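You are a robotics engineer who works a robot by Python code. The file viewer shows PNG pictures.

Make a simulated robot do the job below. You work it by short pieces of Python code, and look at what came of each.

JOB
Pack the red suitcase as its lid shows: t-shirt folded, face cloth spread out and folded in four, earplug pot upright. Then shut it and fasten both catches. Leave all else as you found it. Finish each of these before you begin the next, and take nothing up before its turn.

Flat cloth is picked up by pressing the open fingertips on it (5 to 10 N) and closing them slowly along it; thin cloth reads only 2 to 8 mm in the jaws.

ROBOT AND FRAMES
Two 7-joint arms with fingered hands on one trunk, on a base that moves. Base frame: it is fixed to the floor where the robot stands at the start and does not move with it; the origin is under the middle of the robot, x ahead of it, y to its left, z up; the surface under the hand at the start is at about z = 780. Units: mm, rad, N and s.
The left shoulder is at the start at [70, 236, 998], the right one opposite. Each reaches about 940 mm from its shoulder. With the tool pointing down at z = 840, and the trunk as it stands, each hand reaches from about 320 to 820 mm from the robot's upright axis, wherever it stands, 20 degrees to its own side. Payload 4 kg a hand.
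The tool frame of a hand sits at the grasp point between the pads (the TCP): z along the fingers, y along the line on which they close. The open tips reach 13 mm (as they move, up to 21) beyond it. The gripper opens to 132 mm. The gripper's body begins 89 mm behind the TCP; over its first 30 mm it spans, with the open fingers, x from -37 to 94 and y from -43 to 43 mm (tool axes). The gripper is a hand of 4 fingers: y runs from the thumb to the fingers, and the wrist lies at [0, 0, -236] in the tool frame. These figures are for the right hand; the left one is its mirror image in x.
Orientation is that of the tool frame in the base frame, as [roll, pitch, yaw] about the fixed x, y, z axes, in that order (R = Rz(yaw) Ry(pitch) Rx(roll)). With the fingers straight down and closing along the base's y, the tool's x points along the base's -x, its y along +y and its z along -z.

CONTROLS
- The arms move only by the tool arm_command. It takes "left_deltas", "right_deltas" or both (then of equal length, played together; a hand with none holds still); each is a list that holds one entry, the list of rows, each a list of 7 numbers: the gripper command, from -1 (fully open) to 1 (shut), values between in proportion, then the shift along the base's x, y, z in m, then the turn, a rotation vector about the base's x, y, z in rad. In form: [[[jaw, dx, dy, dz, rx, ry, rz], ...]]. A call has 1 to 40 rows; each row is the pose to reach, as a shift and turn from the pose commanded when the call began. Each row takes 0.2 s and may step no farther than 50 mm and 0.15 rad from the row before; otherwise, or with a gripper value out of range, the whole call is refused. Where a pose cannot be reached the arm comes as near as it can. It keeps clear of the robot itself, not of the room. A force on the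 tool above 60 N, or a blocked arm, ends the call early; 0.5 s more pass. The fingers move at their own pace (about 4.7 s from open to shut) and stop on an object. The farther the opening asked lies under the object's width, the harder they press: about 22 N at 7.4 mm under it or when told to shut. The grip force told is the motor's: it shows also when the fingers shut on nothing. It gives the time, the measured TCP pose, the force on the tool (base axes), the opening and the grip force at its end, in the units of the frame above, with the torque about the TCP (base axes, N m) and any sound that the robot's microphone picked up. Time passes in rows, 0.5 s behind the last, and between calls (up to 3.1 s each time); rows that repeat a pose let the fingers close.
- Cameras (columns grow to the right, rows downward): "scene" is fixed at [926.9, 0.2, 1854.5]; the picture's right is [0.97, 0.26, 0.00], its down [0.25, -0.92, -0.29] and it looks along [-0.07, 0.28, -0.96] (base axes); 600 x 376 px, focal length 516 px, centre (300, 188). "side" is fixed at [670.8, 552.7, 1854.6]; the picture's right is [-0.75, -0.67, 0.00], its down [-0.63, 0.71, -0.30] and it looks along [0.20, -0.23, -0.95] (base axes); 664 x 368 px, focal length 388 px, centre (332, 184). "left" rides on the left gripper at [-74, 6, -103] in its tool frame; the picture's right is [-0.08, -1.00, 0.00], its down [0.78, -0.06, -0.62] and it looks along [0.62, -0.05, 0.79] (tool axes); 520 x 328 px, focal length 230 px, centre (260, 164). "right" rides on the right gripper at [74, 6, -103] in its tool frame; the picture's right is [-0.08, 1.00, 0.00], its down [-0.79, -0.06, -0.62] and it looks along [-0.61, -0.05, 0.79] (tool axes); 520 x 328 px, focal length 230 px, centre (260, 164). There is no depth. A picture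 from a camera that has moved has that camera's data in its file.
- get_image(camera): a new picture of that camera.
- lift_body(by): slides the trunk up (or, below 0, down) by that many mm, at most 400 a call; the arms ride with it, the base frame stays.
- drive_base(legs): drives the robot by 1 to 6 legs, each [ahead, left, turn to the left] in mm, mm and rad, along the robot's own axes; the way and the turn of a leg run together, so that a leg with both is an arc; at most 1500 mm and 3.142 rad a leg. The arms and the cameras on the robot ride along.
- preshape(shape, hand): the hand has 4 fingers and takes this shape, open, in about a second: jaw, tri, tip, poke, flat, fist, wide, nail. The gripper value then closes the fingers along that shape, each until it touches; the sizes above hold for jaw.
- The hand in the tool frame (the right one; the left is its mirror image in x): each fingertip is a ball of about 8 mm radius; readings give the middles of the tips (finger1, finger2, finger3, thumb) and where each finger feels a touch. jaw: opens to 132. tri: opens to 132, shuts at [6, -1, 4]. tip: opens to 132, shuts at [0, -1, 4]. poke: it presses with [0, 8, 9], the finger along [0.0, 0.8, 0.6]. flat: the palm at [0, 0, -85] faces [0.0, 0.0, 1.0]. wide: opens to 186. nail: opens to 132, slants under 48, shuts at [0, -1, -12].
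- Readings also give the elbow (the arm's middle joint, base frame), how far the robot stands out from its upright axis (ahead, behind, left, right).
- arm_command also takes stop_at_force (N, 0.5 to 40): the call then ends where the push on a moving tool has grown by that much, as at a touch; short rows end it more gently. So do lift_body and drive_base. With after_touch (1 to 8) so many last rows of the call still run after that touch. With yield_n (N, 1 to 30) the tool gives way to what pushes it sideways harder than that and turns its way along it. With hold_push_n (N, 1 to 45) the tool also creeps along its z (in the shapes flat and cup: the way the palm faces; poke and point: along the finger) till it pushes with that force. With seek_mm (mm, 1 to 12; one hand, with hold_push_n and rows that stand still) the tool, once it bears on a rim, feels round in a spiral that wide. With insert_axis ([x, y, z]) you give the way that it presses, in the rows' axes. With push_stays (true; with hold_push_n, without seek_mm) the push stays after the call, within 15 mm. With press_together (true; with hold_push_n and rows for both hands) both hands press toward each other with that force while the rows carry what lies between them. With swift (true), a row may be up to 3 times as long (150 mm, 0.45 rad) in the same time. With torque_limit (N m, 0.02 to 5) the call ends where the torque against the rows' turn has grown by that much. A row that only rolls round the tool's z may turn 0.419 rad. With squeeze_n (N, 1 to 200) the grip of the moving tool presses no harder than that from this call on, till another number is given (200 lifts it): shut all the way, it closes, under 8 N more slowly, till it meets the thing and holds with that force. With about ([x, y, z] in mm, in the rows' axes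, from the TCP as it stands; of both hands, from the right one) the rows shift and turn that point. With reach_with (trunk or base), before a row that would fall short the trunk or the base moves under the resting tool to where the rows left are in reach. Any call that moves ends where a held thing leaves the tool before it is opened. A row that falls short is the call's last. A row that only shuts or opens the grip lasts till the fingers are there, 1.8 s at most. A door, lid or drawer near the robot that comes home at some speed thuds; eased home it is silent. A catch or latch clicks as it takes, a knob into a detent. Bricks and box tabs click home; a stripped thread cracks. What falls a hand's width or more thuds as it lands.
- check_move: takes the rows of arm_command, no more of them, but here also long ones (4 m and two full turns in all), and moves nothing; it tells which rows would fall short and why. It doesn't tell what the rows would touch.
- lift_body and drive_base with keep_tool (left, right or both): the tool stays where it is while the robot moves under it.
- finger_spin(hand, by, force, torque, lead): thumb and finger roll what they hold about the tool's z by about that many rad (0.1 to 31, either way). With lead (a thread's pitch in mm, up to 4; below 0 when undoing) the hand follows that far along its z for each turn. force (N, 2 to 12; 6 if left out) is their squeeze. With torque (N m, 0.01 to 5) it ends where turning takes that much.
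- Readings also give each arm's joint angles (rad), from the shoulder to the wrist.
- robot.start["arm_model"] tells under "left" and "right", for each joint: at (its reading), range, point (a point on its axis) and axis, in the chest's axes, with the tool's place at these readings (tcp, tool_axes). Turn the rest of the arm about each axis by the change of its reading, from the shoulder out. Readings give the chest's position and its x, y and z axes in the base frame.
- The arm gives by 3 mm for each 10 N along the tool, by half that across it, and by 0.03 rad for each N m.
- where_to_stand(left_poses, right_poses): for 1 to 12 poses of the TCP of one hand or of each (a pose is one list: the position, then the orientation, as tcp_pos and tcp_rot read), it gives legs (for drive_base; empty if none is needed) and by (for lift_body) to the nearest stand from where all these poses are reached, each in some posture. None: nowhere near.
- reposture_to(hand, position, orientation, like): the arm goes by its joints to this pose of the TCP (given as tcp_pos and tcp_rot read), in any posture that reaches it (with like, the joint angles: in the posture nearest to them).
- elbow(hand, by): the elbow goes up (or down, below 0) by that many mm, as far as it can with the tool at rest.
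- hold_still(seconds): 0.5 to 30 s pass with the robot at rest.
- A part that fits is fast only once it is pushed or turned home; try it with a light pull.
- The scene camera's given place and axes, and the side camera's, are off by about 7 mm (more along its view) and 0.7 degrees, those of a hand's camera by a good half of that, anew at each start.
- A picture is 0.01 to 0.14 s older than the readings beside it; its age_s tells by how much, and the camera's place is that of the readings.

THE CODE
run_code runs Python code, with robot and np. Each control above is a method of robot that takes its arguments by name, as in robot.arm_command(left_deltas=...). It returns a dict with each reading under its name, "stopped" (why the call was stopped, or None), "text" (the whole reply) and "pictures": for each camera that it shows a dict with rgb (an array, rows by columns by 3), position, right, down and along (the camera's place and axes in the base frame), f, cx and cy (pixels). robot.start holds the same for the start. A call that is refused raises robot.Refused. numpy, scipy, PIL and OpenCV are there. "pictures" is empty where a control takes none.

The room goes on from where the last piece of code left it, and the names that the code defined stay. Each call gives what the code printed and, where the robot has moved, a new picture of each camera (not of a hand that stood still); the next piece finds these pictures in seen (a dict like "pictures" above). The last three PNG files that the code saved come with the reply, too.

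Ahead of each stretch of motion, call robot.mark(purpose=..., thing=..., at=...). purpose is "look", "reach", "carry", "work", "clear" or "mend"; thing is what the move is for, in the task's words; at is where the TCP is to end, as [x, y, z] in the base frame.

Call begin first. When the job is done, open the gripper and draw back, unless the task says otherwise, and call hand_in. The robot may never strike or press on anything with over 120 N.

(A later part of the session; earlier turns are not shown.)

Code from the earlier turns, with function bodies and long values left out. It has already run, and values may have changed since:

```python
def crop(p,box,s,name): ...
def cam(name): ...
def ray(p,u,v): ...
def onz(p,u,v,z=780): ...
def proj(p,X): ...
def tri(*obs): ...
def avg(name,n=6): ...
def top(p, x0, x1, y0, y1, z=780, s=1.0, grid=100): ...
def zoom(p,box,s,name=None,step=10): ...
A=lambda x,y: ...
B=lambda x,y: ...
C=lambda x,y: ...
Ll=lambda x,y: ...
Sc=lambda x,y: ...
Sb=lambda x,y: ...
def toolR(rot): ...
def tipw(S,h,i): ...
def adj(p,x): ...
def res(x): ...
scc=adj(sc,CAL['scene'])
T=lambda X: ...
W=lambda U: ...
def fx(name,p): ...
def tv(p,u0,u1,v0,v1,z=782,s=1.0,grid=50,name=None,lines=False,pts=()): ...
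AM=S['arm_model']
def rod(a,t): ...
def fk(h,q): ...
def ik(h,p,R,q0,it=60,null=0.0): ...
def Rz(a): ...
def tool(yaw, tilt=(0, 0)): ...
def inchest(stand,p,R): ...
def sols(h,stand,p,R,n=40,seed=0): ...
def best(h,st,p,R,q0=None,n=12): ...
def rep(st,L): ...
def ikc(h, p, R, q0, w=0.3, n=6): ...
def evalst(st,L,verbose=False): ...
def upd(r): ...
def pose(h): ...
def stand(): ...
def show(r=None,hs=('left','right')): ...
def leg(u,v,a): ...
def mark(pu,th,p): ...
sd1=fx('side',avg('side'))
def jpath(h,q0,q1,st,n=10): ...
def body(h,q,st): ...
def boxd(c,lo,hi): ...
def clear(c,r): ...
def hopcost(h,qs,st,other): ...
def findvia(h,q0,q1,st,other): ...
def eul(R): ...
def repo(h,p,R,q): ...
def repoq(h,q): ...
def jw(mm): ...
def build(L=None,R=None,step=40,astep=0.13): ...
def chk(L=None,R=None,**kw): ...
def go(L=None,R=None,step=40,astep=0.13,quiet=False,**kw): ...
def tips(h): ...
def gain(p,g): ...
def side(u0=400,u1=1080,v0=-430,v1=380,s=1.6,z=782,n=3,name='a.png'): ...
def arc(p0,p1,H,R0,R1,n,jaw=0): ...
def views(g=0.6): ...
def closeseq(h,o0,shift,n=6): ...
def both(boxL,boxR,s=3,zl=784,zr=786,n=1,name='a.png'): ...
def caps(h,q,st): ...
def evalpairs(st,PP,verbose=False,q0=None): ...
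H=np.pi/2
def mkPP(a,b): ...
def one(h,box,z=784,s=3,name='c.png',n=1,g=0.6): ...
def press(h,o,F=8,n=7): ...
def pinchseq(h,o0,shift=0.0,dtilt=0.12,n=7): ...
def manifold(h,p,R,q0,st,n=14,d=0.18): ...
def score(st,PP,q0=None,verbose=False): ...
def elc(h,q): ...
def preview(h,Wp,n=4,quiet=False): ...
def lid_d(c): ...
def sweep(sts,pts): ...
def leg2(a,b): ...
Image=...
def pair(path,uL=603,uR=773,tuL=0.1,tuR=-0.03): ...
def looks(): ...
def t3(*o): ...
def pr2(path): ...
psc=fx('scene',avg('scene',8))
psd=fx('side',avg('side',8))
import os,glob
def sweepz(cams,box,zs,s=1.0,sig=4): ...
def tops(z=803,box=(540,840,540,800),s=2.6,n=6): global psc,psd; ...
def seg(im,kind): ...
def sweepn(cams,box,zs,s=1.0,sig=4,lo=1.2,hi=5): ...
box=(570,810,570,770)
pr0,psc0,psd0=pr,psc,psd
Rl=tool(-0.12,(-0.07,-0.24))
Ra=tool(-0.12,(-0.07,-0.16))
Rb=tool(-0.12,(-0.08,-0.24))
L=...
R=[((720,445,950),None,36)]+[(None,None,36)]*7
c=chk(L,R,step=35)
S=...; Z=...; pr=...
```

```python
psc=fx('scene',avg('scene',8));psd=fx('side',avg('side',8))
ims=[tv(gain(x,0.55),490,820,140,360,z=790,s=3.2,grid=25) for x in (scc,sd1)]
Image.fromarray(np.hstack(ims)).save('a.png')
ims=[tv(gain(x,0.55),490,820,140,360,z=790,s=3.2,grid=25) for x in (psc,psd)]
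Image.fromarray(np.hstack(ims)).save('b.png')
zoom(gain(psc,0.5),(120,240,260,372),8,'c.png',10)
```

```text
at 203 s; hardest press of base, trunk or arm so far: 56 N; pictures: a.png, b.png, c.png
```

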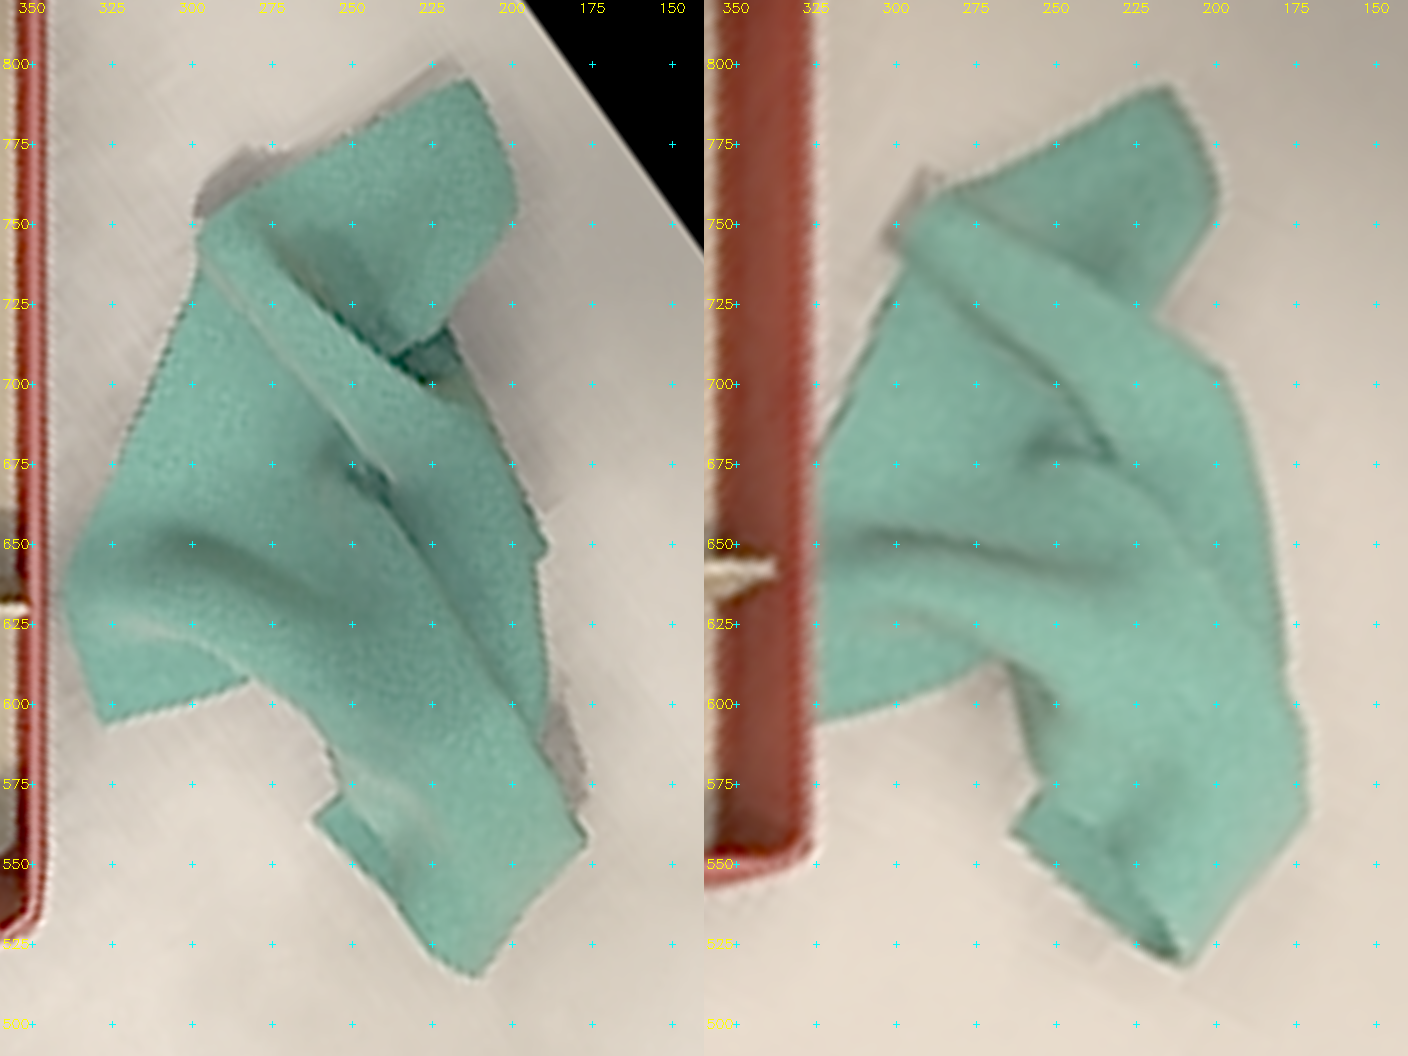

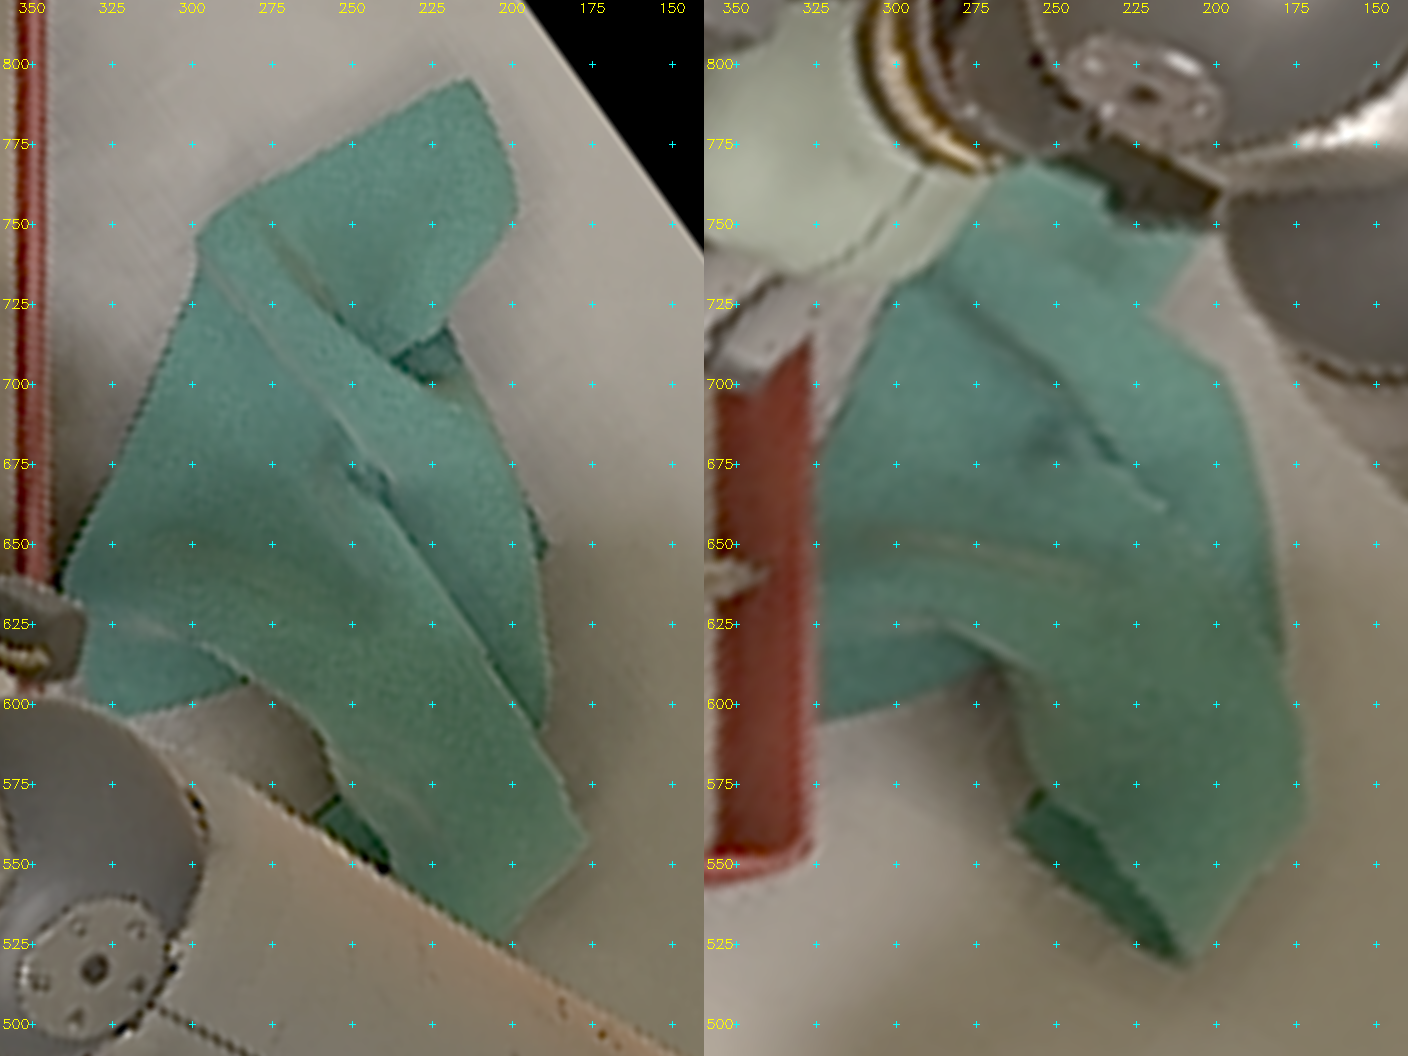

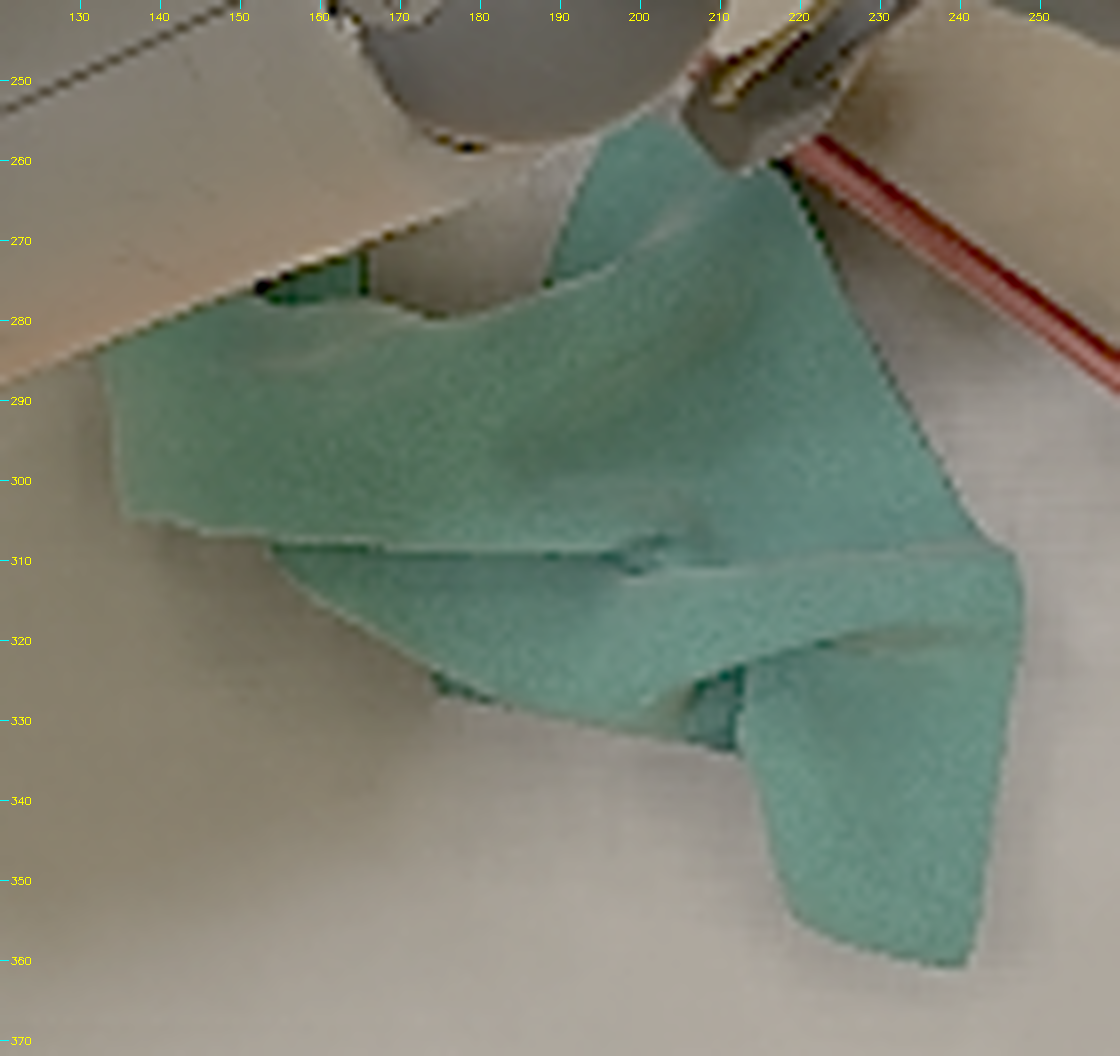

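```python
PP=[(((600,330,900),tool(0,(-0.15,-0.1))),((766,234,797),tool(2.06,(-0.03,-0.05)))),
    (((660,290,795),tool(-0.4,(-0.03,0))),((880,165,850),tool(2.3,(-0.2,-0.1)))),
    (((640,270,1085),tool(-H,(-0.7,0))),((640,30,1085),tool(H,(-0.7,0)))),
    (((600,260,1055),tool(-H,(-0.7,0))),((600,20,1055),tool(H,(-0.7,0)))),
    (((850,260,800),tool(-H,(-0.15,0))),((850,20,800),tool(H,(-0.15,0)))),
    (((720,265,795),tool(0,(-0.04,0))),((720,15,797),tool(0,(-0.04,0)))),
    (((620,265,945),tool(0,(-0.25,0))),((620,15,945),tool(0,(-0.25,0))))]
res=[]
for u in (220,260,300):
  for v in (80,130,180):
    for a in (0,0.15,0.3):
      for z in (1380,1440):
        st=(u,v,a,z);res.append((score(st,PP),st))
res.sort(reverse=True);print(res[:12])
score(res[0][1],PP,verbose=True);print(evalpairs(res[0][1],PP))
print(AM['left']['rg'].T,AM['right']['rg'].T)
```

```text
[(-0.11, (220, 80, 0.15, 1440)), (-0.18, (220, 130, 0, 1440)), (-1.0, (300, 180, 0.3, 1440)), (-1.0, (300, 180, 0.3, 1380)), (-1.0, (300, 180, 0.15, 1440)), (-1.0, (300, 180, 0.15, 1380)), (-1.0, (300, 180, 0, 1440)), (-1.0, (300, 180, 0, 1380)), (-1.0, (300, 130, 0.3, 1440)), (-1.0, (300, 130, 0.3, 1380)), (-1.0, (300, 130, 0.15, 1440)), (-1.0, (300, 130, 0.15, 1380))]
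   left [600 330 900] [-0.18  0.2  -0.32  1.98  0.09 -1.62  0.12] el [ 213.  376. 1099.]
   right [766 234 797] [ 0.69 -0.31 -0.53  0.42 -0.3  -1.08 -1.04] el [ 531.    9. 1206.]
   left [660 290 795] [ 0.05  0.01 -0.22  1.43 -0.13 -1.45 -0.2 ] el [ 301.  324. 1096.]
   right [880 165 850] [ 0.75 -0.12 -0.53  0.58 -0.47 -1.02 -1.21] el [ 566.  -51. 1209.]
   left [ 640  270 1085] [-0.16  0.38 -0.38  2.45 -0.38 -1.48 -0.78] el [ 212.  434. 1113.]
   right [ 640   30 1085] [ 0.14  0.52 -0.8   2.45 -0.55 -1.83  0.01] el [ 412. -286. 1134.]
   left [ 600  260 1055] [ 0.12  0.79 -0.8   2.47 -0.57 -1.43 -0.06] el [ 270.  558. 1185.]
   right [ 600   20 1055] [ 0.14  0.6  -0.92  2.47 -0.74 -1.83  0.33] el [ 409. -310. 1145.]
   left [850 260 800] [ 0.73 -0.08 -0.43  0.45 -0.36 -0.99 -1.01] el [ 508.  319. 1204.]
   right [850  20 800] [ 0.51  0.08 -0.39  0.87 -0.47 -1.15 -0.65] el [ 518. -132. 1152.]
   left [720 265 795] [ 0.22 -0.07 -0.27  1.2   0.08 -1.4   0.05] el [ 362.  304. 1111.]
   right [720  15 797] [ 0.09 -0.03 -0.26  1.37  0.17 -1.44  0.24] el [ 382. -115. 1098.]
   left [620 265 945] [-0.15  0.15 -0.41  2.07  0.13 -1.64  0.16] el [ 223.  358. 1095.]
   right [620  15 945] [-0.11  0.36 -0.65  2.15  0.22 -1.68  0.65] el [ 327. -248. 1107.]
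(0, 0.04, 50, 35)
[[-1.15 -0.4  -2.57  0.03 -1.47 -2.01 -3.  ]
 [ 2.97  2.57  2.57  2.51  1.47  2.01  3.  ]] [[-1.15 -0.4  -2.57  0.03 -1.47 -2.01 -3.  ]
 [ 2.97  2.57  2.57  2.51  1.47  2.01  3.  ]]
at 203 s; hardest press of base, trunk or arm so far: 56 N; pictures: none, as the robot has not moved
```

```python
PA=[(((600,330,900),tool(0,(-0.15,-0.1))),((766,234,797),tool(2.06,(-0.04,-0.05)))),
    (((660,290,795),tool(-0.4,(-0.03,0))),((880,165,850),tool(2.3,(-0.25,-0.15))))]
def PB(vc):return [(((640,vc+120,1085),tool(-H,(-0.55,0))),((640,vc-120,1085),tool(H,(-0.55,0)))),
    (((610,vc+120,1055),tool(-H,(-0.5,0))),((610,vc-120,1055),tool(H,(-0.5,0)))),
    (((860,vc+120,803),tool(-H,(-0.3,0))),((860,vc-120,803),tool(H,(-0.3,0))))]
res=[]
for u in (220,245,270):
  for v in (120,160,200):
    for a in (0,0.1,0.2):
        sa=max((score((u,v,a,z),PA),z) for z in (1330,1380));sb=score((u,v,a,1450),PB(140))
        res.append((min(sa[0],sb),sa,sb,(u,v,a)))
res.sort(reverse=True)
for x in res[:10]:print(x)
x=res[0];score(x[3]+(x[1][1],),PA,verbose=True);score(x[3]+(1450,),PB(140),verbose=True)
```

```text
(0.03, (0.05, 1380), 0.03, (220, 200, 0))
(0.0, (0.06, 1380), 0.0, (220, 160, 0.1))
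(0.0, (0.02, 1380), 0.0, (245, 120, 0.1))
(0.0, (0.01, 1380), 0.0, (245, 160, 0))
(0.0, (0.0, 1380), 0.05, (220, 120, 0.1))
(-0.01, (-0.01, 1380), 0.06, (220, 160, 0))
(-0.06, (-0.06, 1380), 0.0, (245, 120, 0))
(-0.1, (-0.1, 1380), 0.06, (220, 120, 0))
(-0.2, (0.08, 1380), -0.2, (220, 120, 0.2))
(-1.0, (0.14, 1380), -1.0, (245, 200, 0.2))
   left [600 330 900] [-0.08  0.29 -0.59  2.14  0.12 -1.85  0.52] el [ 288.  518. 1043.]
   right [766 234 797] [ 0.5  -0.15 -0.45  0.97 -0.7  -1.39 -0.89] el [ 477.   30. 1095.]
   left [660 290 795] [ 0.01  0.01 -0.38  1.65 -0.   -1.62 -0.01] el [ 319.  425. 1034.]
   right [880 165 850] [ 0.65  0.   -0.42  0.96 -0.8  -1.15 -1.13] el [ 521.  -25. 1122.]
   left [ 640  260 1085] [ 0.08  0.3  -0.7   2.34 -0.38 -1.82 -0.46] el [ 339.  517. 1116.]
   right [ 640   20 1085] [-0.28  0.14 -0.17  2.48 -0.33 -1.65 -1.03] el [ 223.  -81. 1110.]
   left [ 610  260 1055] [ 0.03  0.35 -0.75  2.34 -0.38 -1.79 -0.38] el [ 322.  534. 1119.]
   right [ 610   20 1055] [-0.37  0.22 -0.2   2.49 -0.32 -1.6  -0.96] el [ 194. -107. 1121.]
   left [860 260 803] [ 0.59 -0.01 -0.66  0.73 -0.3  -0.95 -0.69] el [ 502.  411. 1178.]
   right [860  20 803] [ 0.47  0.15 -0.42  0.9  -0.37 -0.98 -0.87] el [ 472.  -74. 1156.]
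at 203 s; hardest press of base, trunk or arm so far: 56 N; pictures: none, as the robot has not moved
```

```python
tgt=(270,195,0.2)
print(score(tgt+(1380,),PA,verbose=True))
pts=np.array([pose('left')[0],pose('right')[0],pose('left')[0]+[60,0,50],pose('right')[0]+[60,0,50]])
print(sweep([tgt],pts),leg(*tgt))
mark('reach','face cloth',(766,234,797))
r=upd(robot.drive_base(legs=[leg(*tgt)]));show(r)
views();tops(z=790,box=(490,820,140,360),s=3.2,n=4)
```

```text
left [600 330 900] [-0.03  0.29 -0.78  2.14  0.05 -1.85  0.57] el [ 286.  515. 1041.]
   right [766 234 797] [ 0.2  -0.07 -0.24  1.4  -0.77 -1.56 -0.85] el [ 476.   27. 1048.]
   left [660 290 795] [ 0.    0.   -0.58  1.65 -0.04 -1.62  0.03] el [ 321.  428. 1034.]
   right [880 165 850] [ 0.34  0.1  -0.12  1.4  -1.02 -1.34 -0.97] el [ 531.  -25. 1064.]
0.13
(270, 195, 0.2) 78 [[712. 314. 931.]
 [702.  64. 950.]]
78.26789006822901 [-67.87672810741986, -30.89598811498623, -0.7269999999999999]
 | hardest press of base, trunk or arm so far: 56 N
 | stops so far: 1
t 205.3 stand [ 269.25  191.63    0.2  1378.8 ]
left [712.7 317.7 929.7] z [ 0.25 -0.02 -0.97] y [ 0.65 -0.74  0.18] F [ 0.3 -0.4 -0.4] open 35.3 grip 0.0 el [ 344.  460. 1035.] q [ 0.09  0.08 -0.63  1.99  0.17 -1.77 -0.57]
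right [705.4  67.  949.8] z [ 0.22  0.07 -0.97] y [-0.6   0.8  -0.08] F [-0.  -0.4 -1. ] open 36.9 grip 0.0 el [ 331.  -27. 1035.] q [-0.25 -0.02 -0.04  2.33 -0.05 -1.84 -1.94]
at 205 s; hardest press of base, trunk or arm so far: 56 N; pictures: scene, right, left, side, b.png, a.png
```

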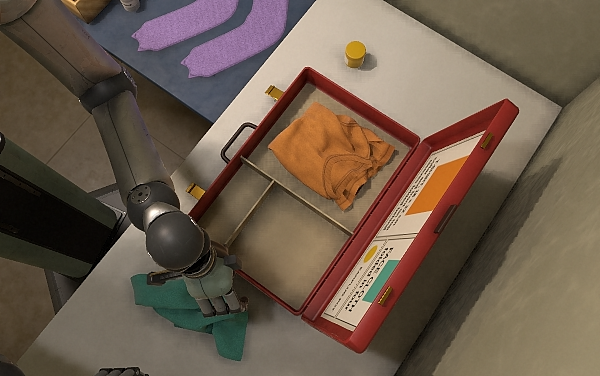

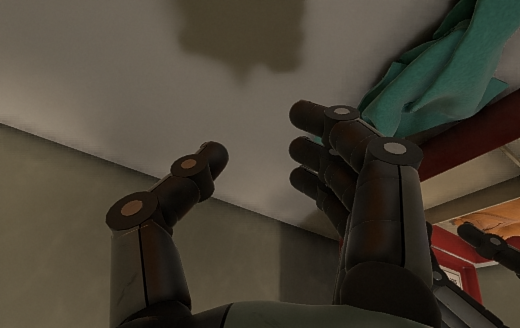

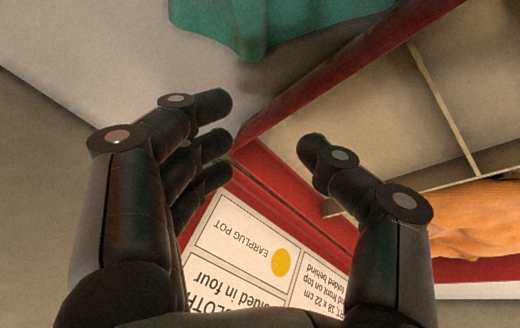

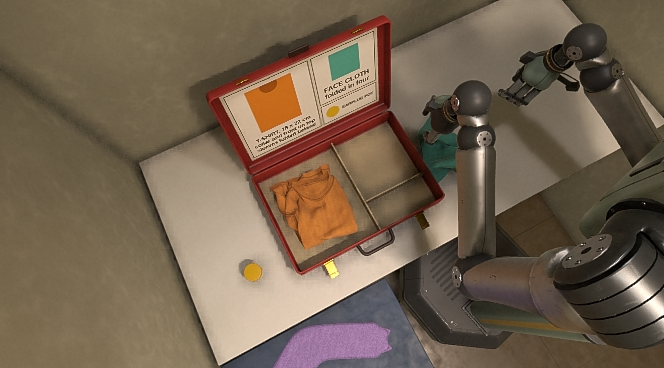

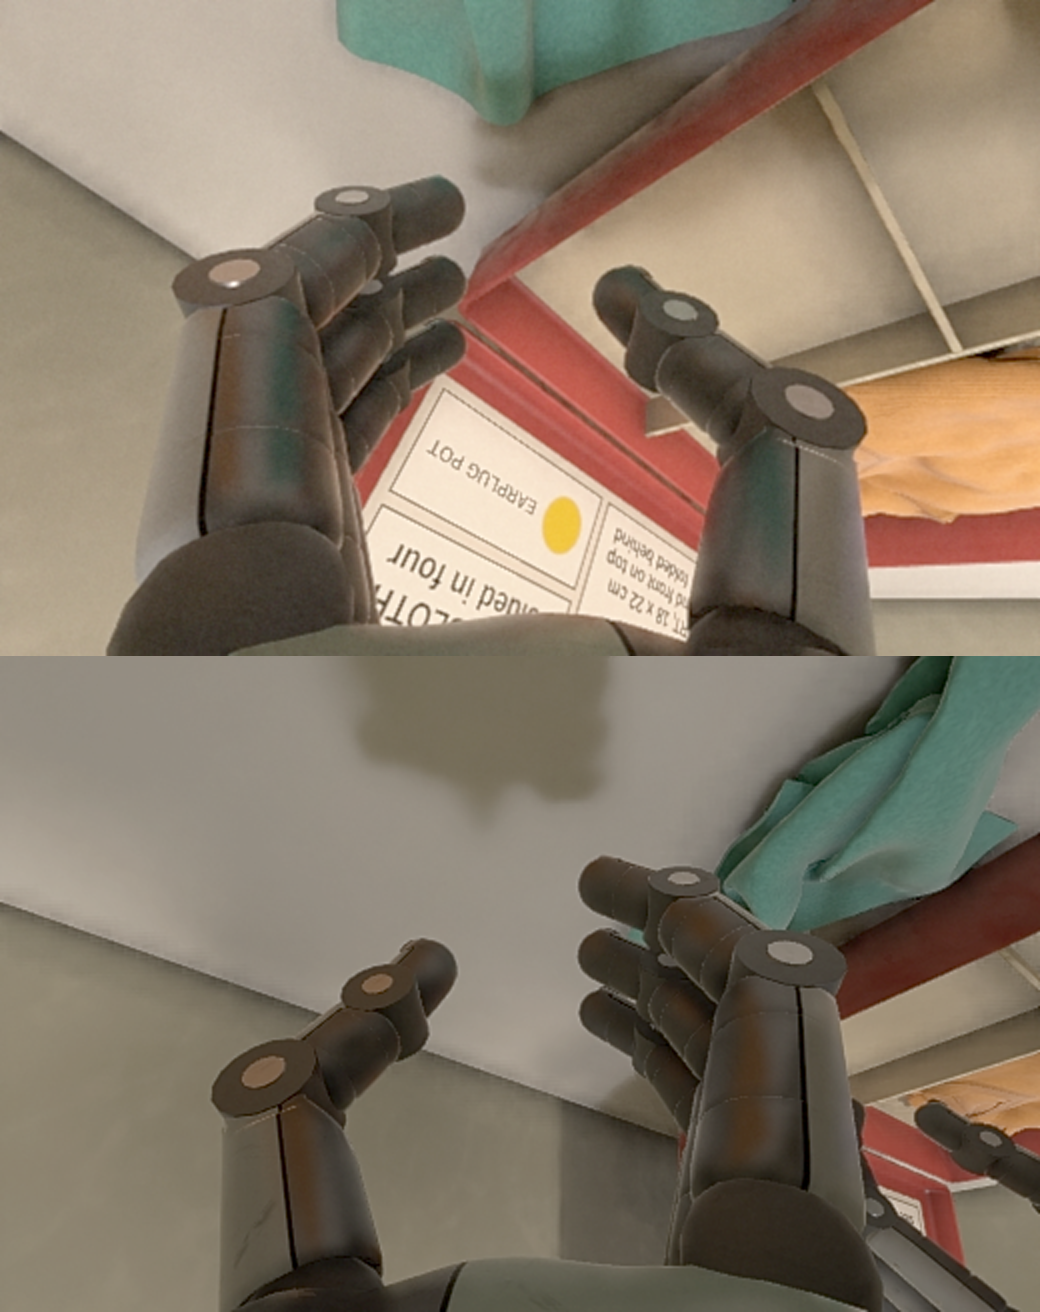

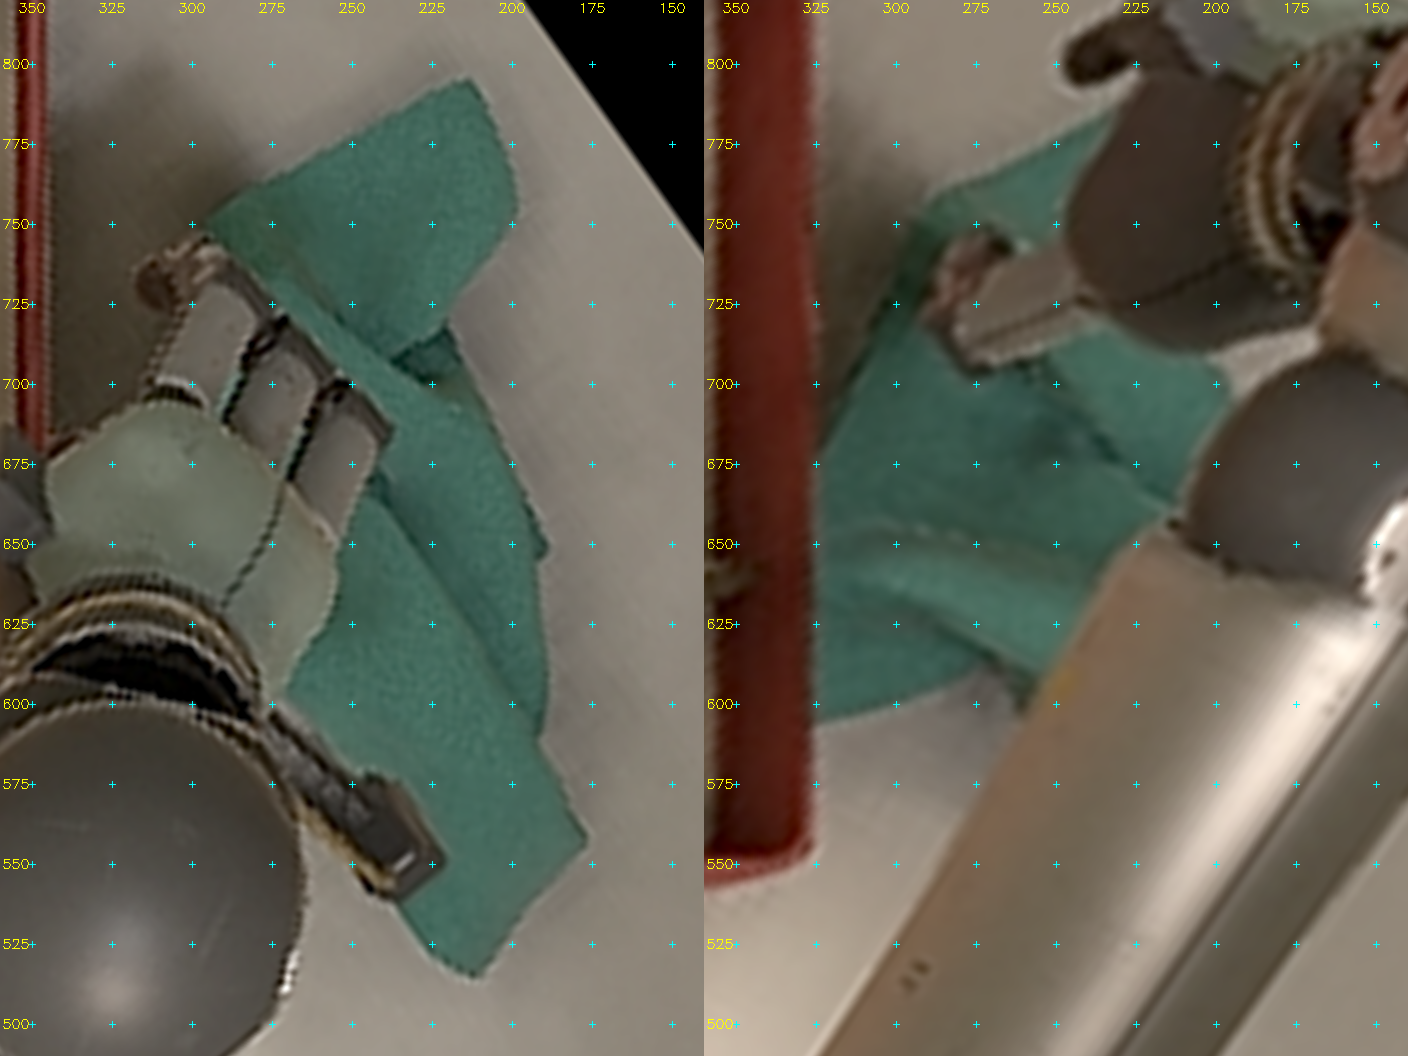

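```python
RA=tool(2.06,(0.02,-0.04))
L=[((650,322,915),tool(-0.6,(-0.18,-0.02)),32),((595,318,900),tool(-0.4,(-0.12,-0.03)),32)]
R=[((740,150,905),tool(2.14,(-0.12,-0.07)),32),((766,232,845),RA,32)]
print(preview('left',L),preview('right',R+[((766,234,796),tool(2.06,(0.08,-0.14))),((880,165,850),tool(2.3,(-0.15,-0.15)))]))
c=chk(L,R)
if 'every row' in c['text']:
    r=go(L,R,step=35);views();one('right',(700,830,170,310),z=785,s=7,n=2)
```

```text
left [650. 322. 915.] True [ 0.04  0.2  -0.73  2.07  0.25 -1.83 -0.3 ] el [ 314.  489. 1036.] chest [ 104.  282. -342.]
left [595. 318. 900.] True [-0.02  0.29 -0.83  2.15  0.31 -1.86 -0.04] el [ 288.  513. 1040.] chest [  83.  310. -339.]
right [740. 150. 905.] True [-0.04 -0.02 -0.22  1.99 -0.05 -1.83 -1.67] el [ 400.  -10. 1031.] chest [  87. -224. -348.]
right [766. 232. 845.] True [ 0.18 -0.11 -0.33  1.55  0.01 -1.75 -1.52] el [ 463.   38. 1046.] chest [ 159. -189. -333.]
right [766. 234. 796.] True [ 0.16 -0.19 -0.15  1.41 -0.03 -1.62 -1.64] el [ 454.   60. 1049.] chest [ 154. -166. -330.]
right [880. 165. 850.] True [ 0.28 -0.11  0.01  1.44 -0.19 -1.54 -1.89] el [ 499.   36. 1056.] chest [ 193. -199. -323.]
252 171
rows 6
every row is in reach
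left fingertips at the last pose, as now bent (base frame): [[673.0, 53.0, 895.0], [689.0, 70.0, 897.0], [704.0, 86.0, 899.0], [649.0, 107.0, 894.0]]
right fingertips at the last pose, as now bent (base frame): [[773.0, -30.0, 841.0], [796.0, -27.0, 841.0], [818.0, -24.0, 842.0], [803.0, -81.0, 841.0]]
 | left joints allow a turn about the tool's z of: [3.316, -3.316]
 | right joints allow a turn about the tool's z of: [5.411, -0.698]
 | hardest press of base, trunk or arm so far: 56 N
 | stops so far: 1
t 207.6 stand [ 269.25  191.63    0.2  1378.9 ]
left [595.5 318.5 899.9] z [ 0.12  0.03 -0.99] y [ 0.91 -0.4   0.1 ] F [-0.2 -0.3  0. ] open 31.9 grip 0.0 el [ 291.  520. 1040.] q [-0.01  0.3  -0.85  2.16  0.29 -1.86 -0.  ]
right [766.8 232.2 844.6] z [-0.02  0.04 -1.  ] y [-0.47  0.88  0.05] F [ 0.1 -0.6 -1. ] open 31.6 grip 0.0 el [ 461.   39. 1044.] q [ 0.16 -0.1  -0.32  1.58 -0.01 -1.76 -1.51]
at 208 s; hardest press of base, trunk or arm so far: 56 N; pictures: scene, right, left, side, b.png, c.png
```

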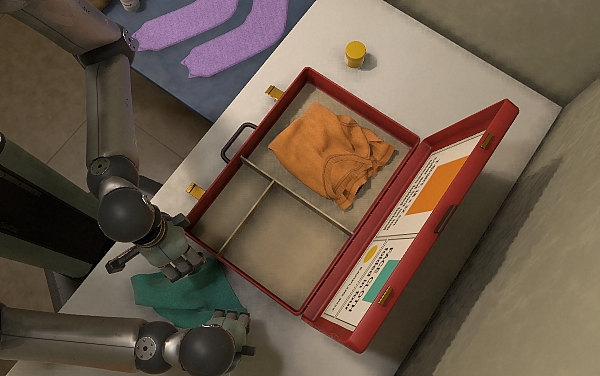

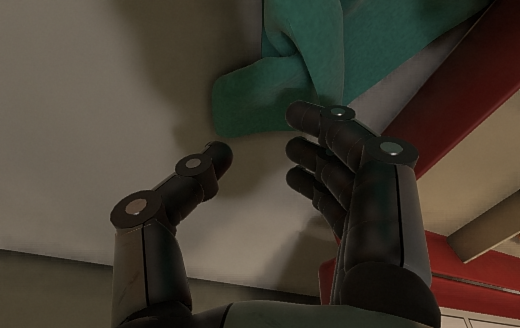

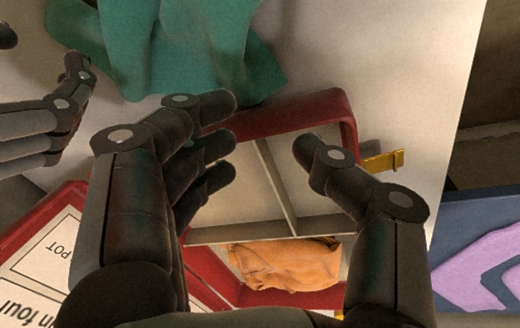

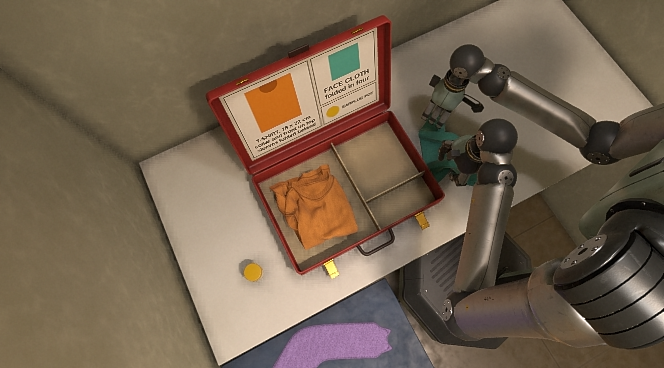

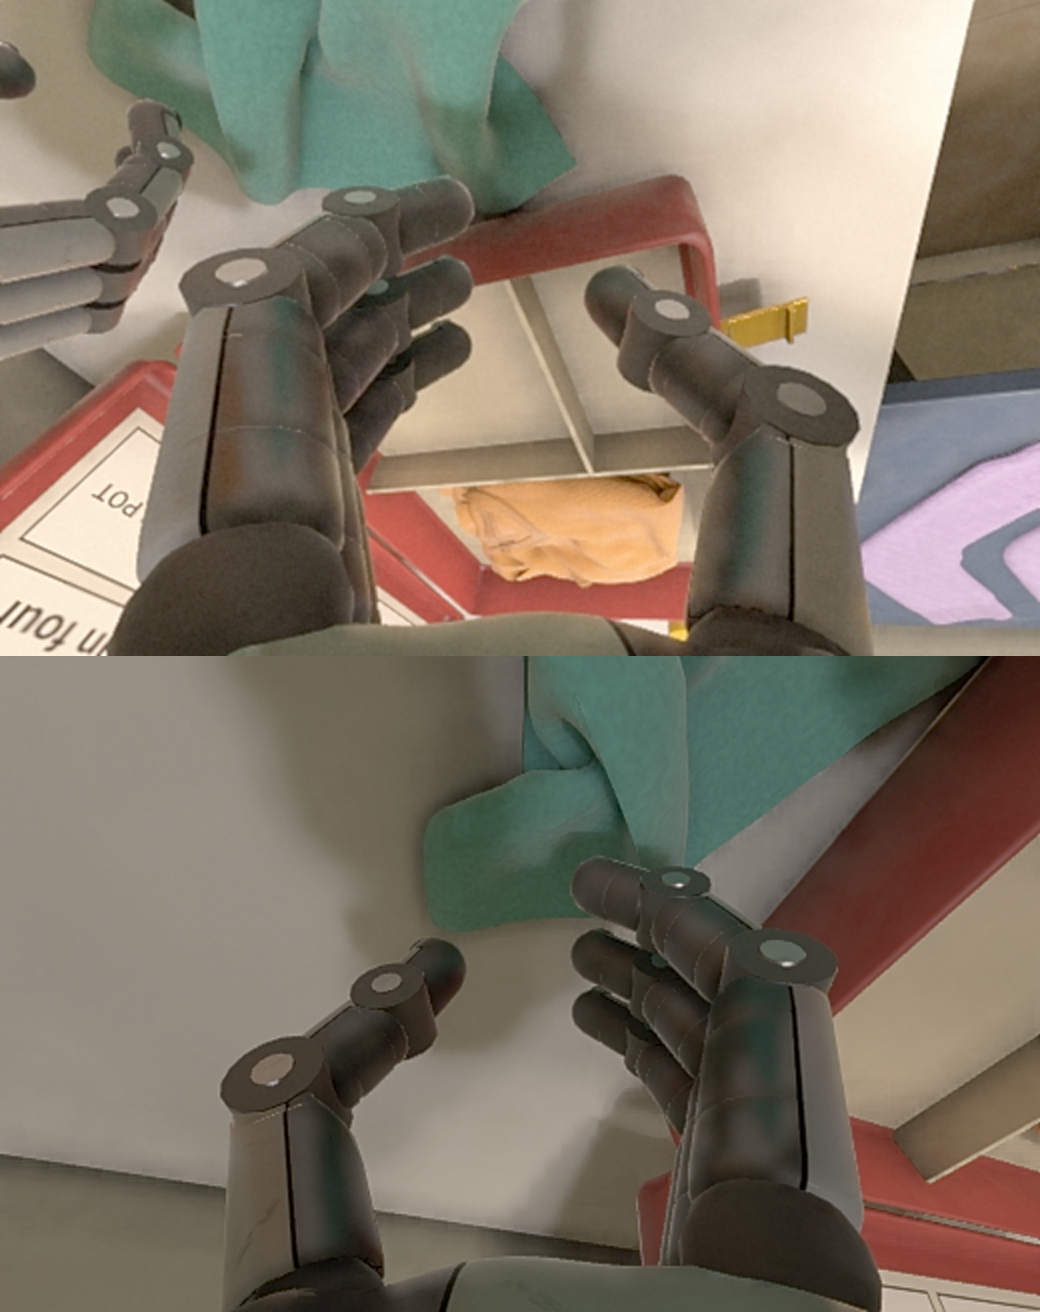

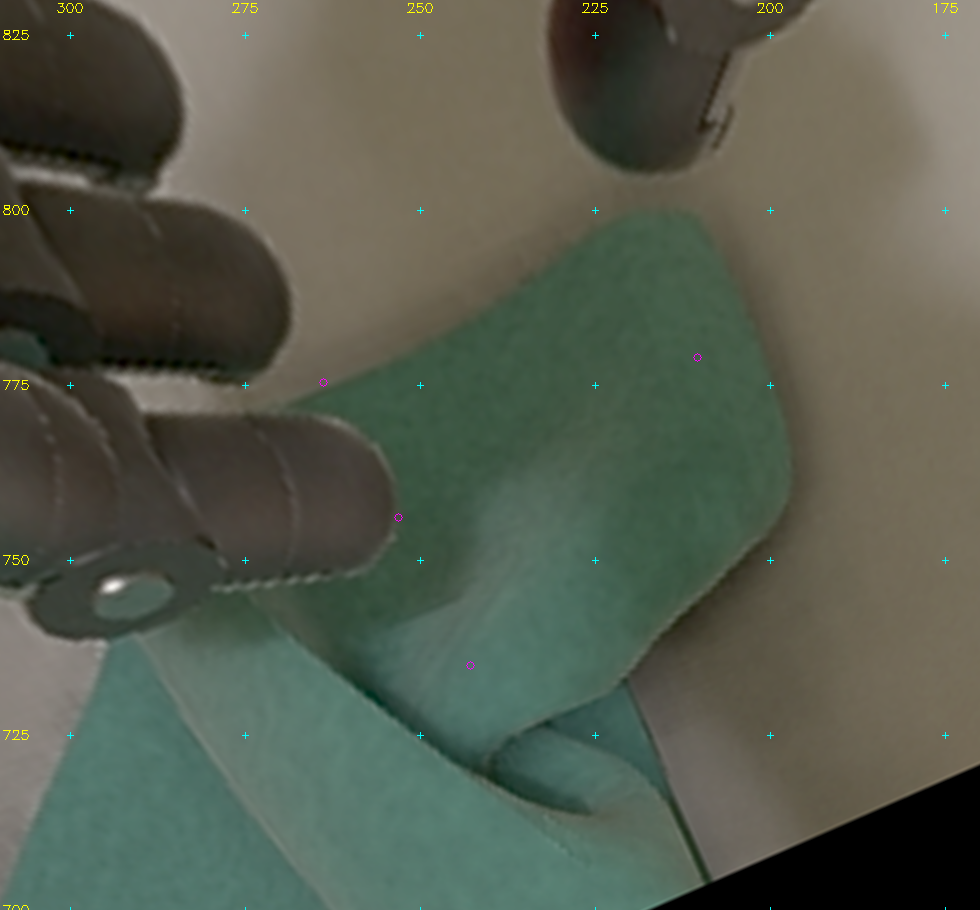

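```python
pr=avg('right',8);pl=avg('left',8)
zoom(gain(pr,0.4),(195,0,375,150),7,'b.png',10);zoom(gain(pl,0.7),(25,0,305,125),5,'c.png',20)
psc=fx('scene',avg('scene',6))
print('A tip',t3((pr,220,136),(scc,241,360)),'A2',t3((pr,214,82),(scc,221,354)),'B',t3((pl,287,80),(scc,196,253)))
```

```text
A tip (array([795., 214., 792.]), [1.2, 1.2]) A2 (array([757., 199., 792.]), [2.4, 2.4]) B (array([587., 329., 776.]), [0.9, 0.9])
at 208 s; hardest press of base, trunk or arm so far: 56 N; pictures: b.png, c.png
```

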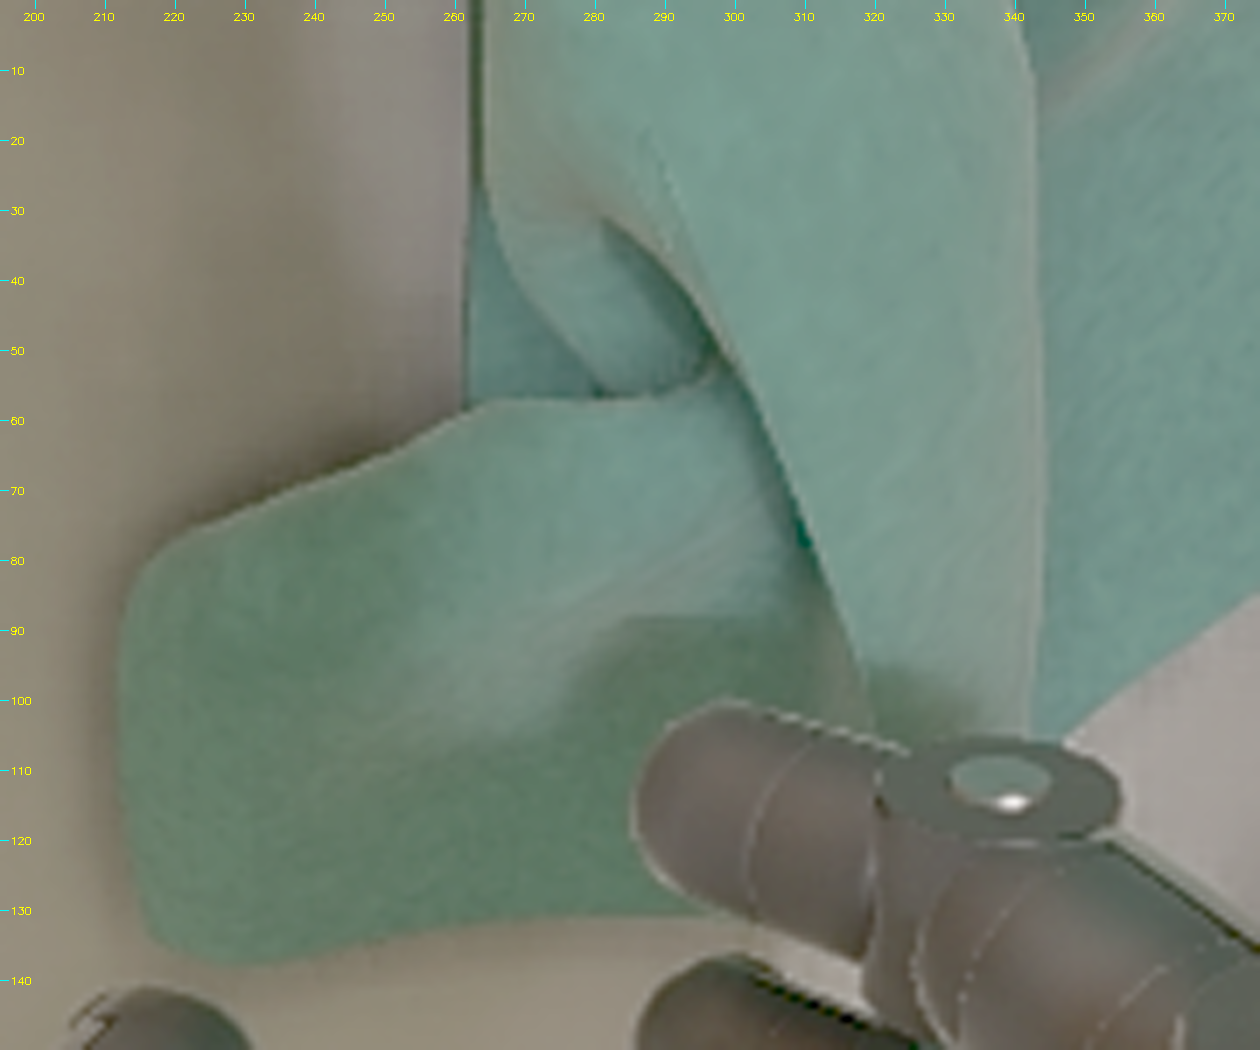

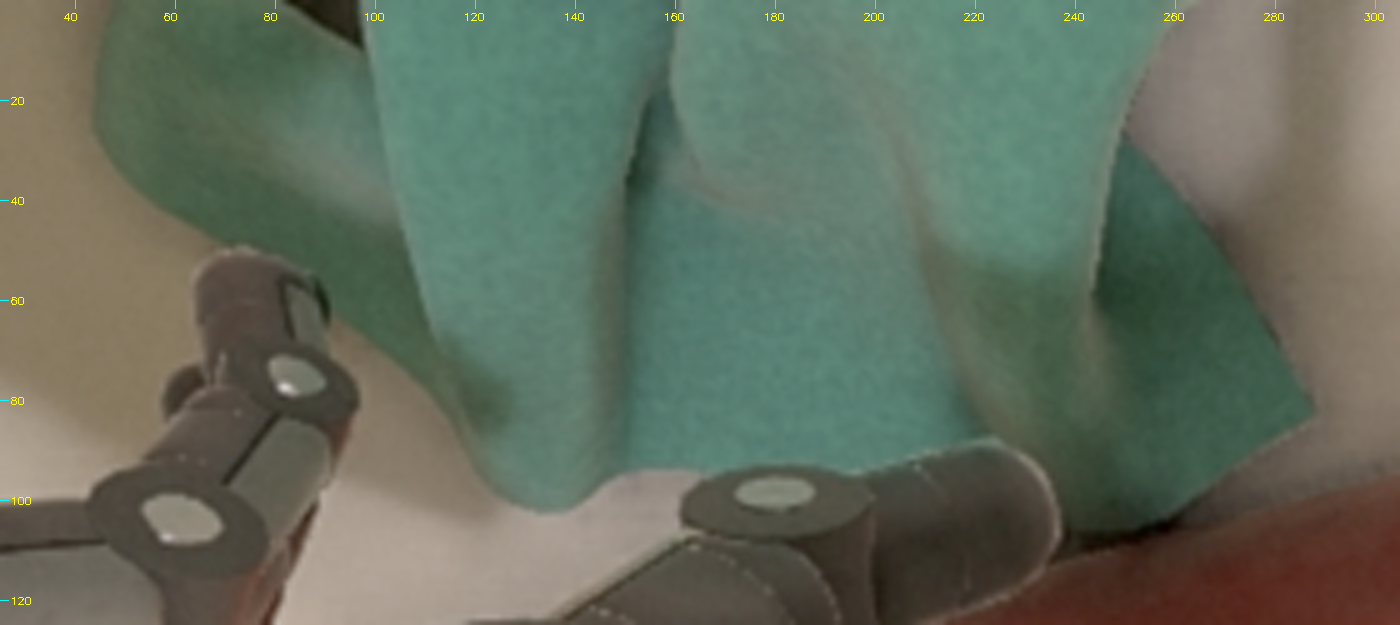

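```python
def tl(yaw,t,ex=(0,0)): # lean t toward the thumb
    return tool(yaw,(-np.cos(yaw)*t+ex[0],-np.sin(yaw)*t+ex[1]))
for ex in [(0,0),(-0.06,-0.03),(-0.1,-0.05)]:
    Wp=[((771,235,801),tl(2.06,0.04,ex),32),((771,235,794),tl(2.06,0.16,ex),0)]
    print(preview('right',Wp));c=chk(None,Wp)
```

```text
right [771. 235. 801.] True [ 0.19 -0.11 -0.32  1.41 -0.01 -1.63 -1.51] el [ 468.   40. 1047.] chest [ 163. -189. -332.]
right [771. 235. 794.] True [ 0.18 -0.19 -0.14  1.39 -0.06 -1.61 -1.62] el [ 458.   61. 1050.] chest [ 158. -167. -329.]
173
rows 3
every row is in reach
right fingertips at the last pose, as now bent (base frame): [[778.0, -31.0, 794.0], [801.0, -28.0, 794.0], [824.0, -25.0, 794.0], [807.0, -76.0, 787.0]]
right [771. 235. 801.] True [ 0.15 -0.09 -0.34  1.47 -0.01 -1.57 -1.5 ] el [ 455.   30. 1042.] chest [ 149. -196. -336.]
right [771. 235. 794.] True [ 0.13 -0.18 -0.14  1.45 -0.07 -1.56 -1.62] el [ 443.   56. 1045.] chest [ 143. -168. -333.]
170
rows 3
every row is in reach
right fingertips at the last pose, as now bent (base frame): [[778.0, -31.0, 792.0], [801.0, -28.0, 794.0], [824.0, -25.0, 795.0], [807.0, -76.0, 787.0]]
right [771. 235. 801.] True [ 0.12 -0.07 -0.34  1.51 -0.01 -1.53 -1.5 ] el [ 446.   24. 1040.] chest [ 139. -200. -339.]
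right [771. 235. 794.] True [ 0.1  -0.18 -0.14  1.48 -0.08 -1.52 -1.62] el [ 433.   52. 1043.] chest [ 132. -170. -336.]
170
rows 3
every row is in reach
right fingertips at the last pose, as now bent (base frame): [[779.0, -30.0, 791.0], [801.0, -28.0, 794.0], [824.0, -25.0, 796.0], [808.0, -76.0, 787.0]]
at 208 s; hardest press of base, trunk or arm so far: 56 N; pictures: scene, side
```

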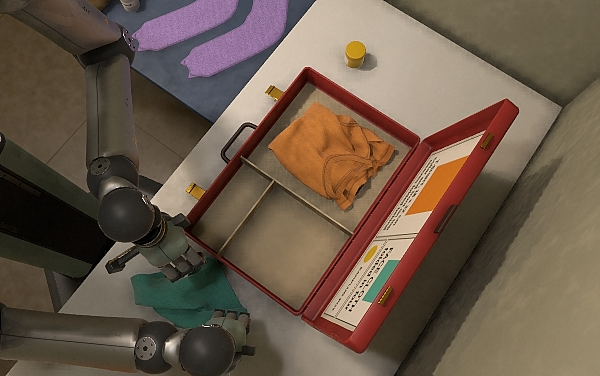

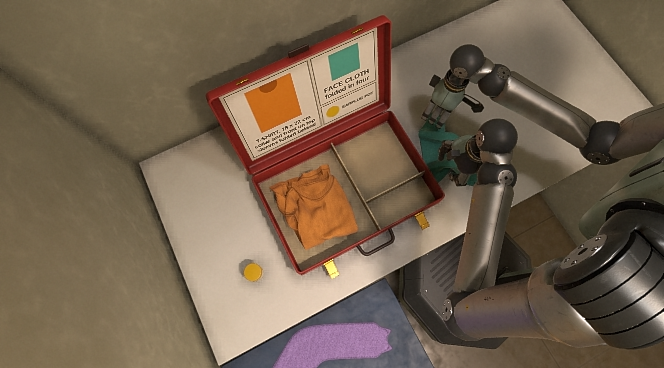

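```python
mark('reach','face cloth',(771,235,797))
r=upd(robot.elbow(hand='right',by=10));show(r,('right',))
Wp=[((771,235,803),tl(2.06,0.04),32),((771,235,794),tl(2.06,0.16),0)]
s=preview('right',Wp);print(s)
if s>=180:
    r=go(None,Wp[:1],step=20,quiet=True)
    r=press('right',32,8,7)
    one('right',(720,830,170,290),z=784,s=7,n=2)
```

```text
| hardest press of base, trunk or arm so far: 56 N
 | stops so far: 1
t 208.9 stand [ 269.25  191.63    0.2  1378.9 ]
right [767.3 232.  844.7] z [-0.02  0.04 -1.  ] y [-0.47  0.88  0.05] F [-0.1 -0.3 -1. ] open 31.6 grip 0.1 el [ 488.   25. 1049.] q [ 0.24 -0.03 -0.55  1.53  0.73 -1.78 -2.03]
right [771. 235. 803.] True [ 0.24 -0.12 -0.46  1.35  0.7  -1.63 -2.08] el [ 478.   51. 1053.] chest [ 176. -181. -326.]
right [771. 235. 794.] True [ 0.21 -0.21 -0.26  1.34  0.63 -1.6  -2.18] el [ 467.   72. 1055.] chest [ 169. -157. -324.]
171
at 209 s; hardest press of base, trunk or arm so far: 56 N; pictures: scene, side
```

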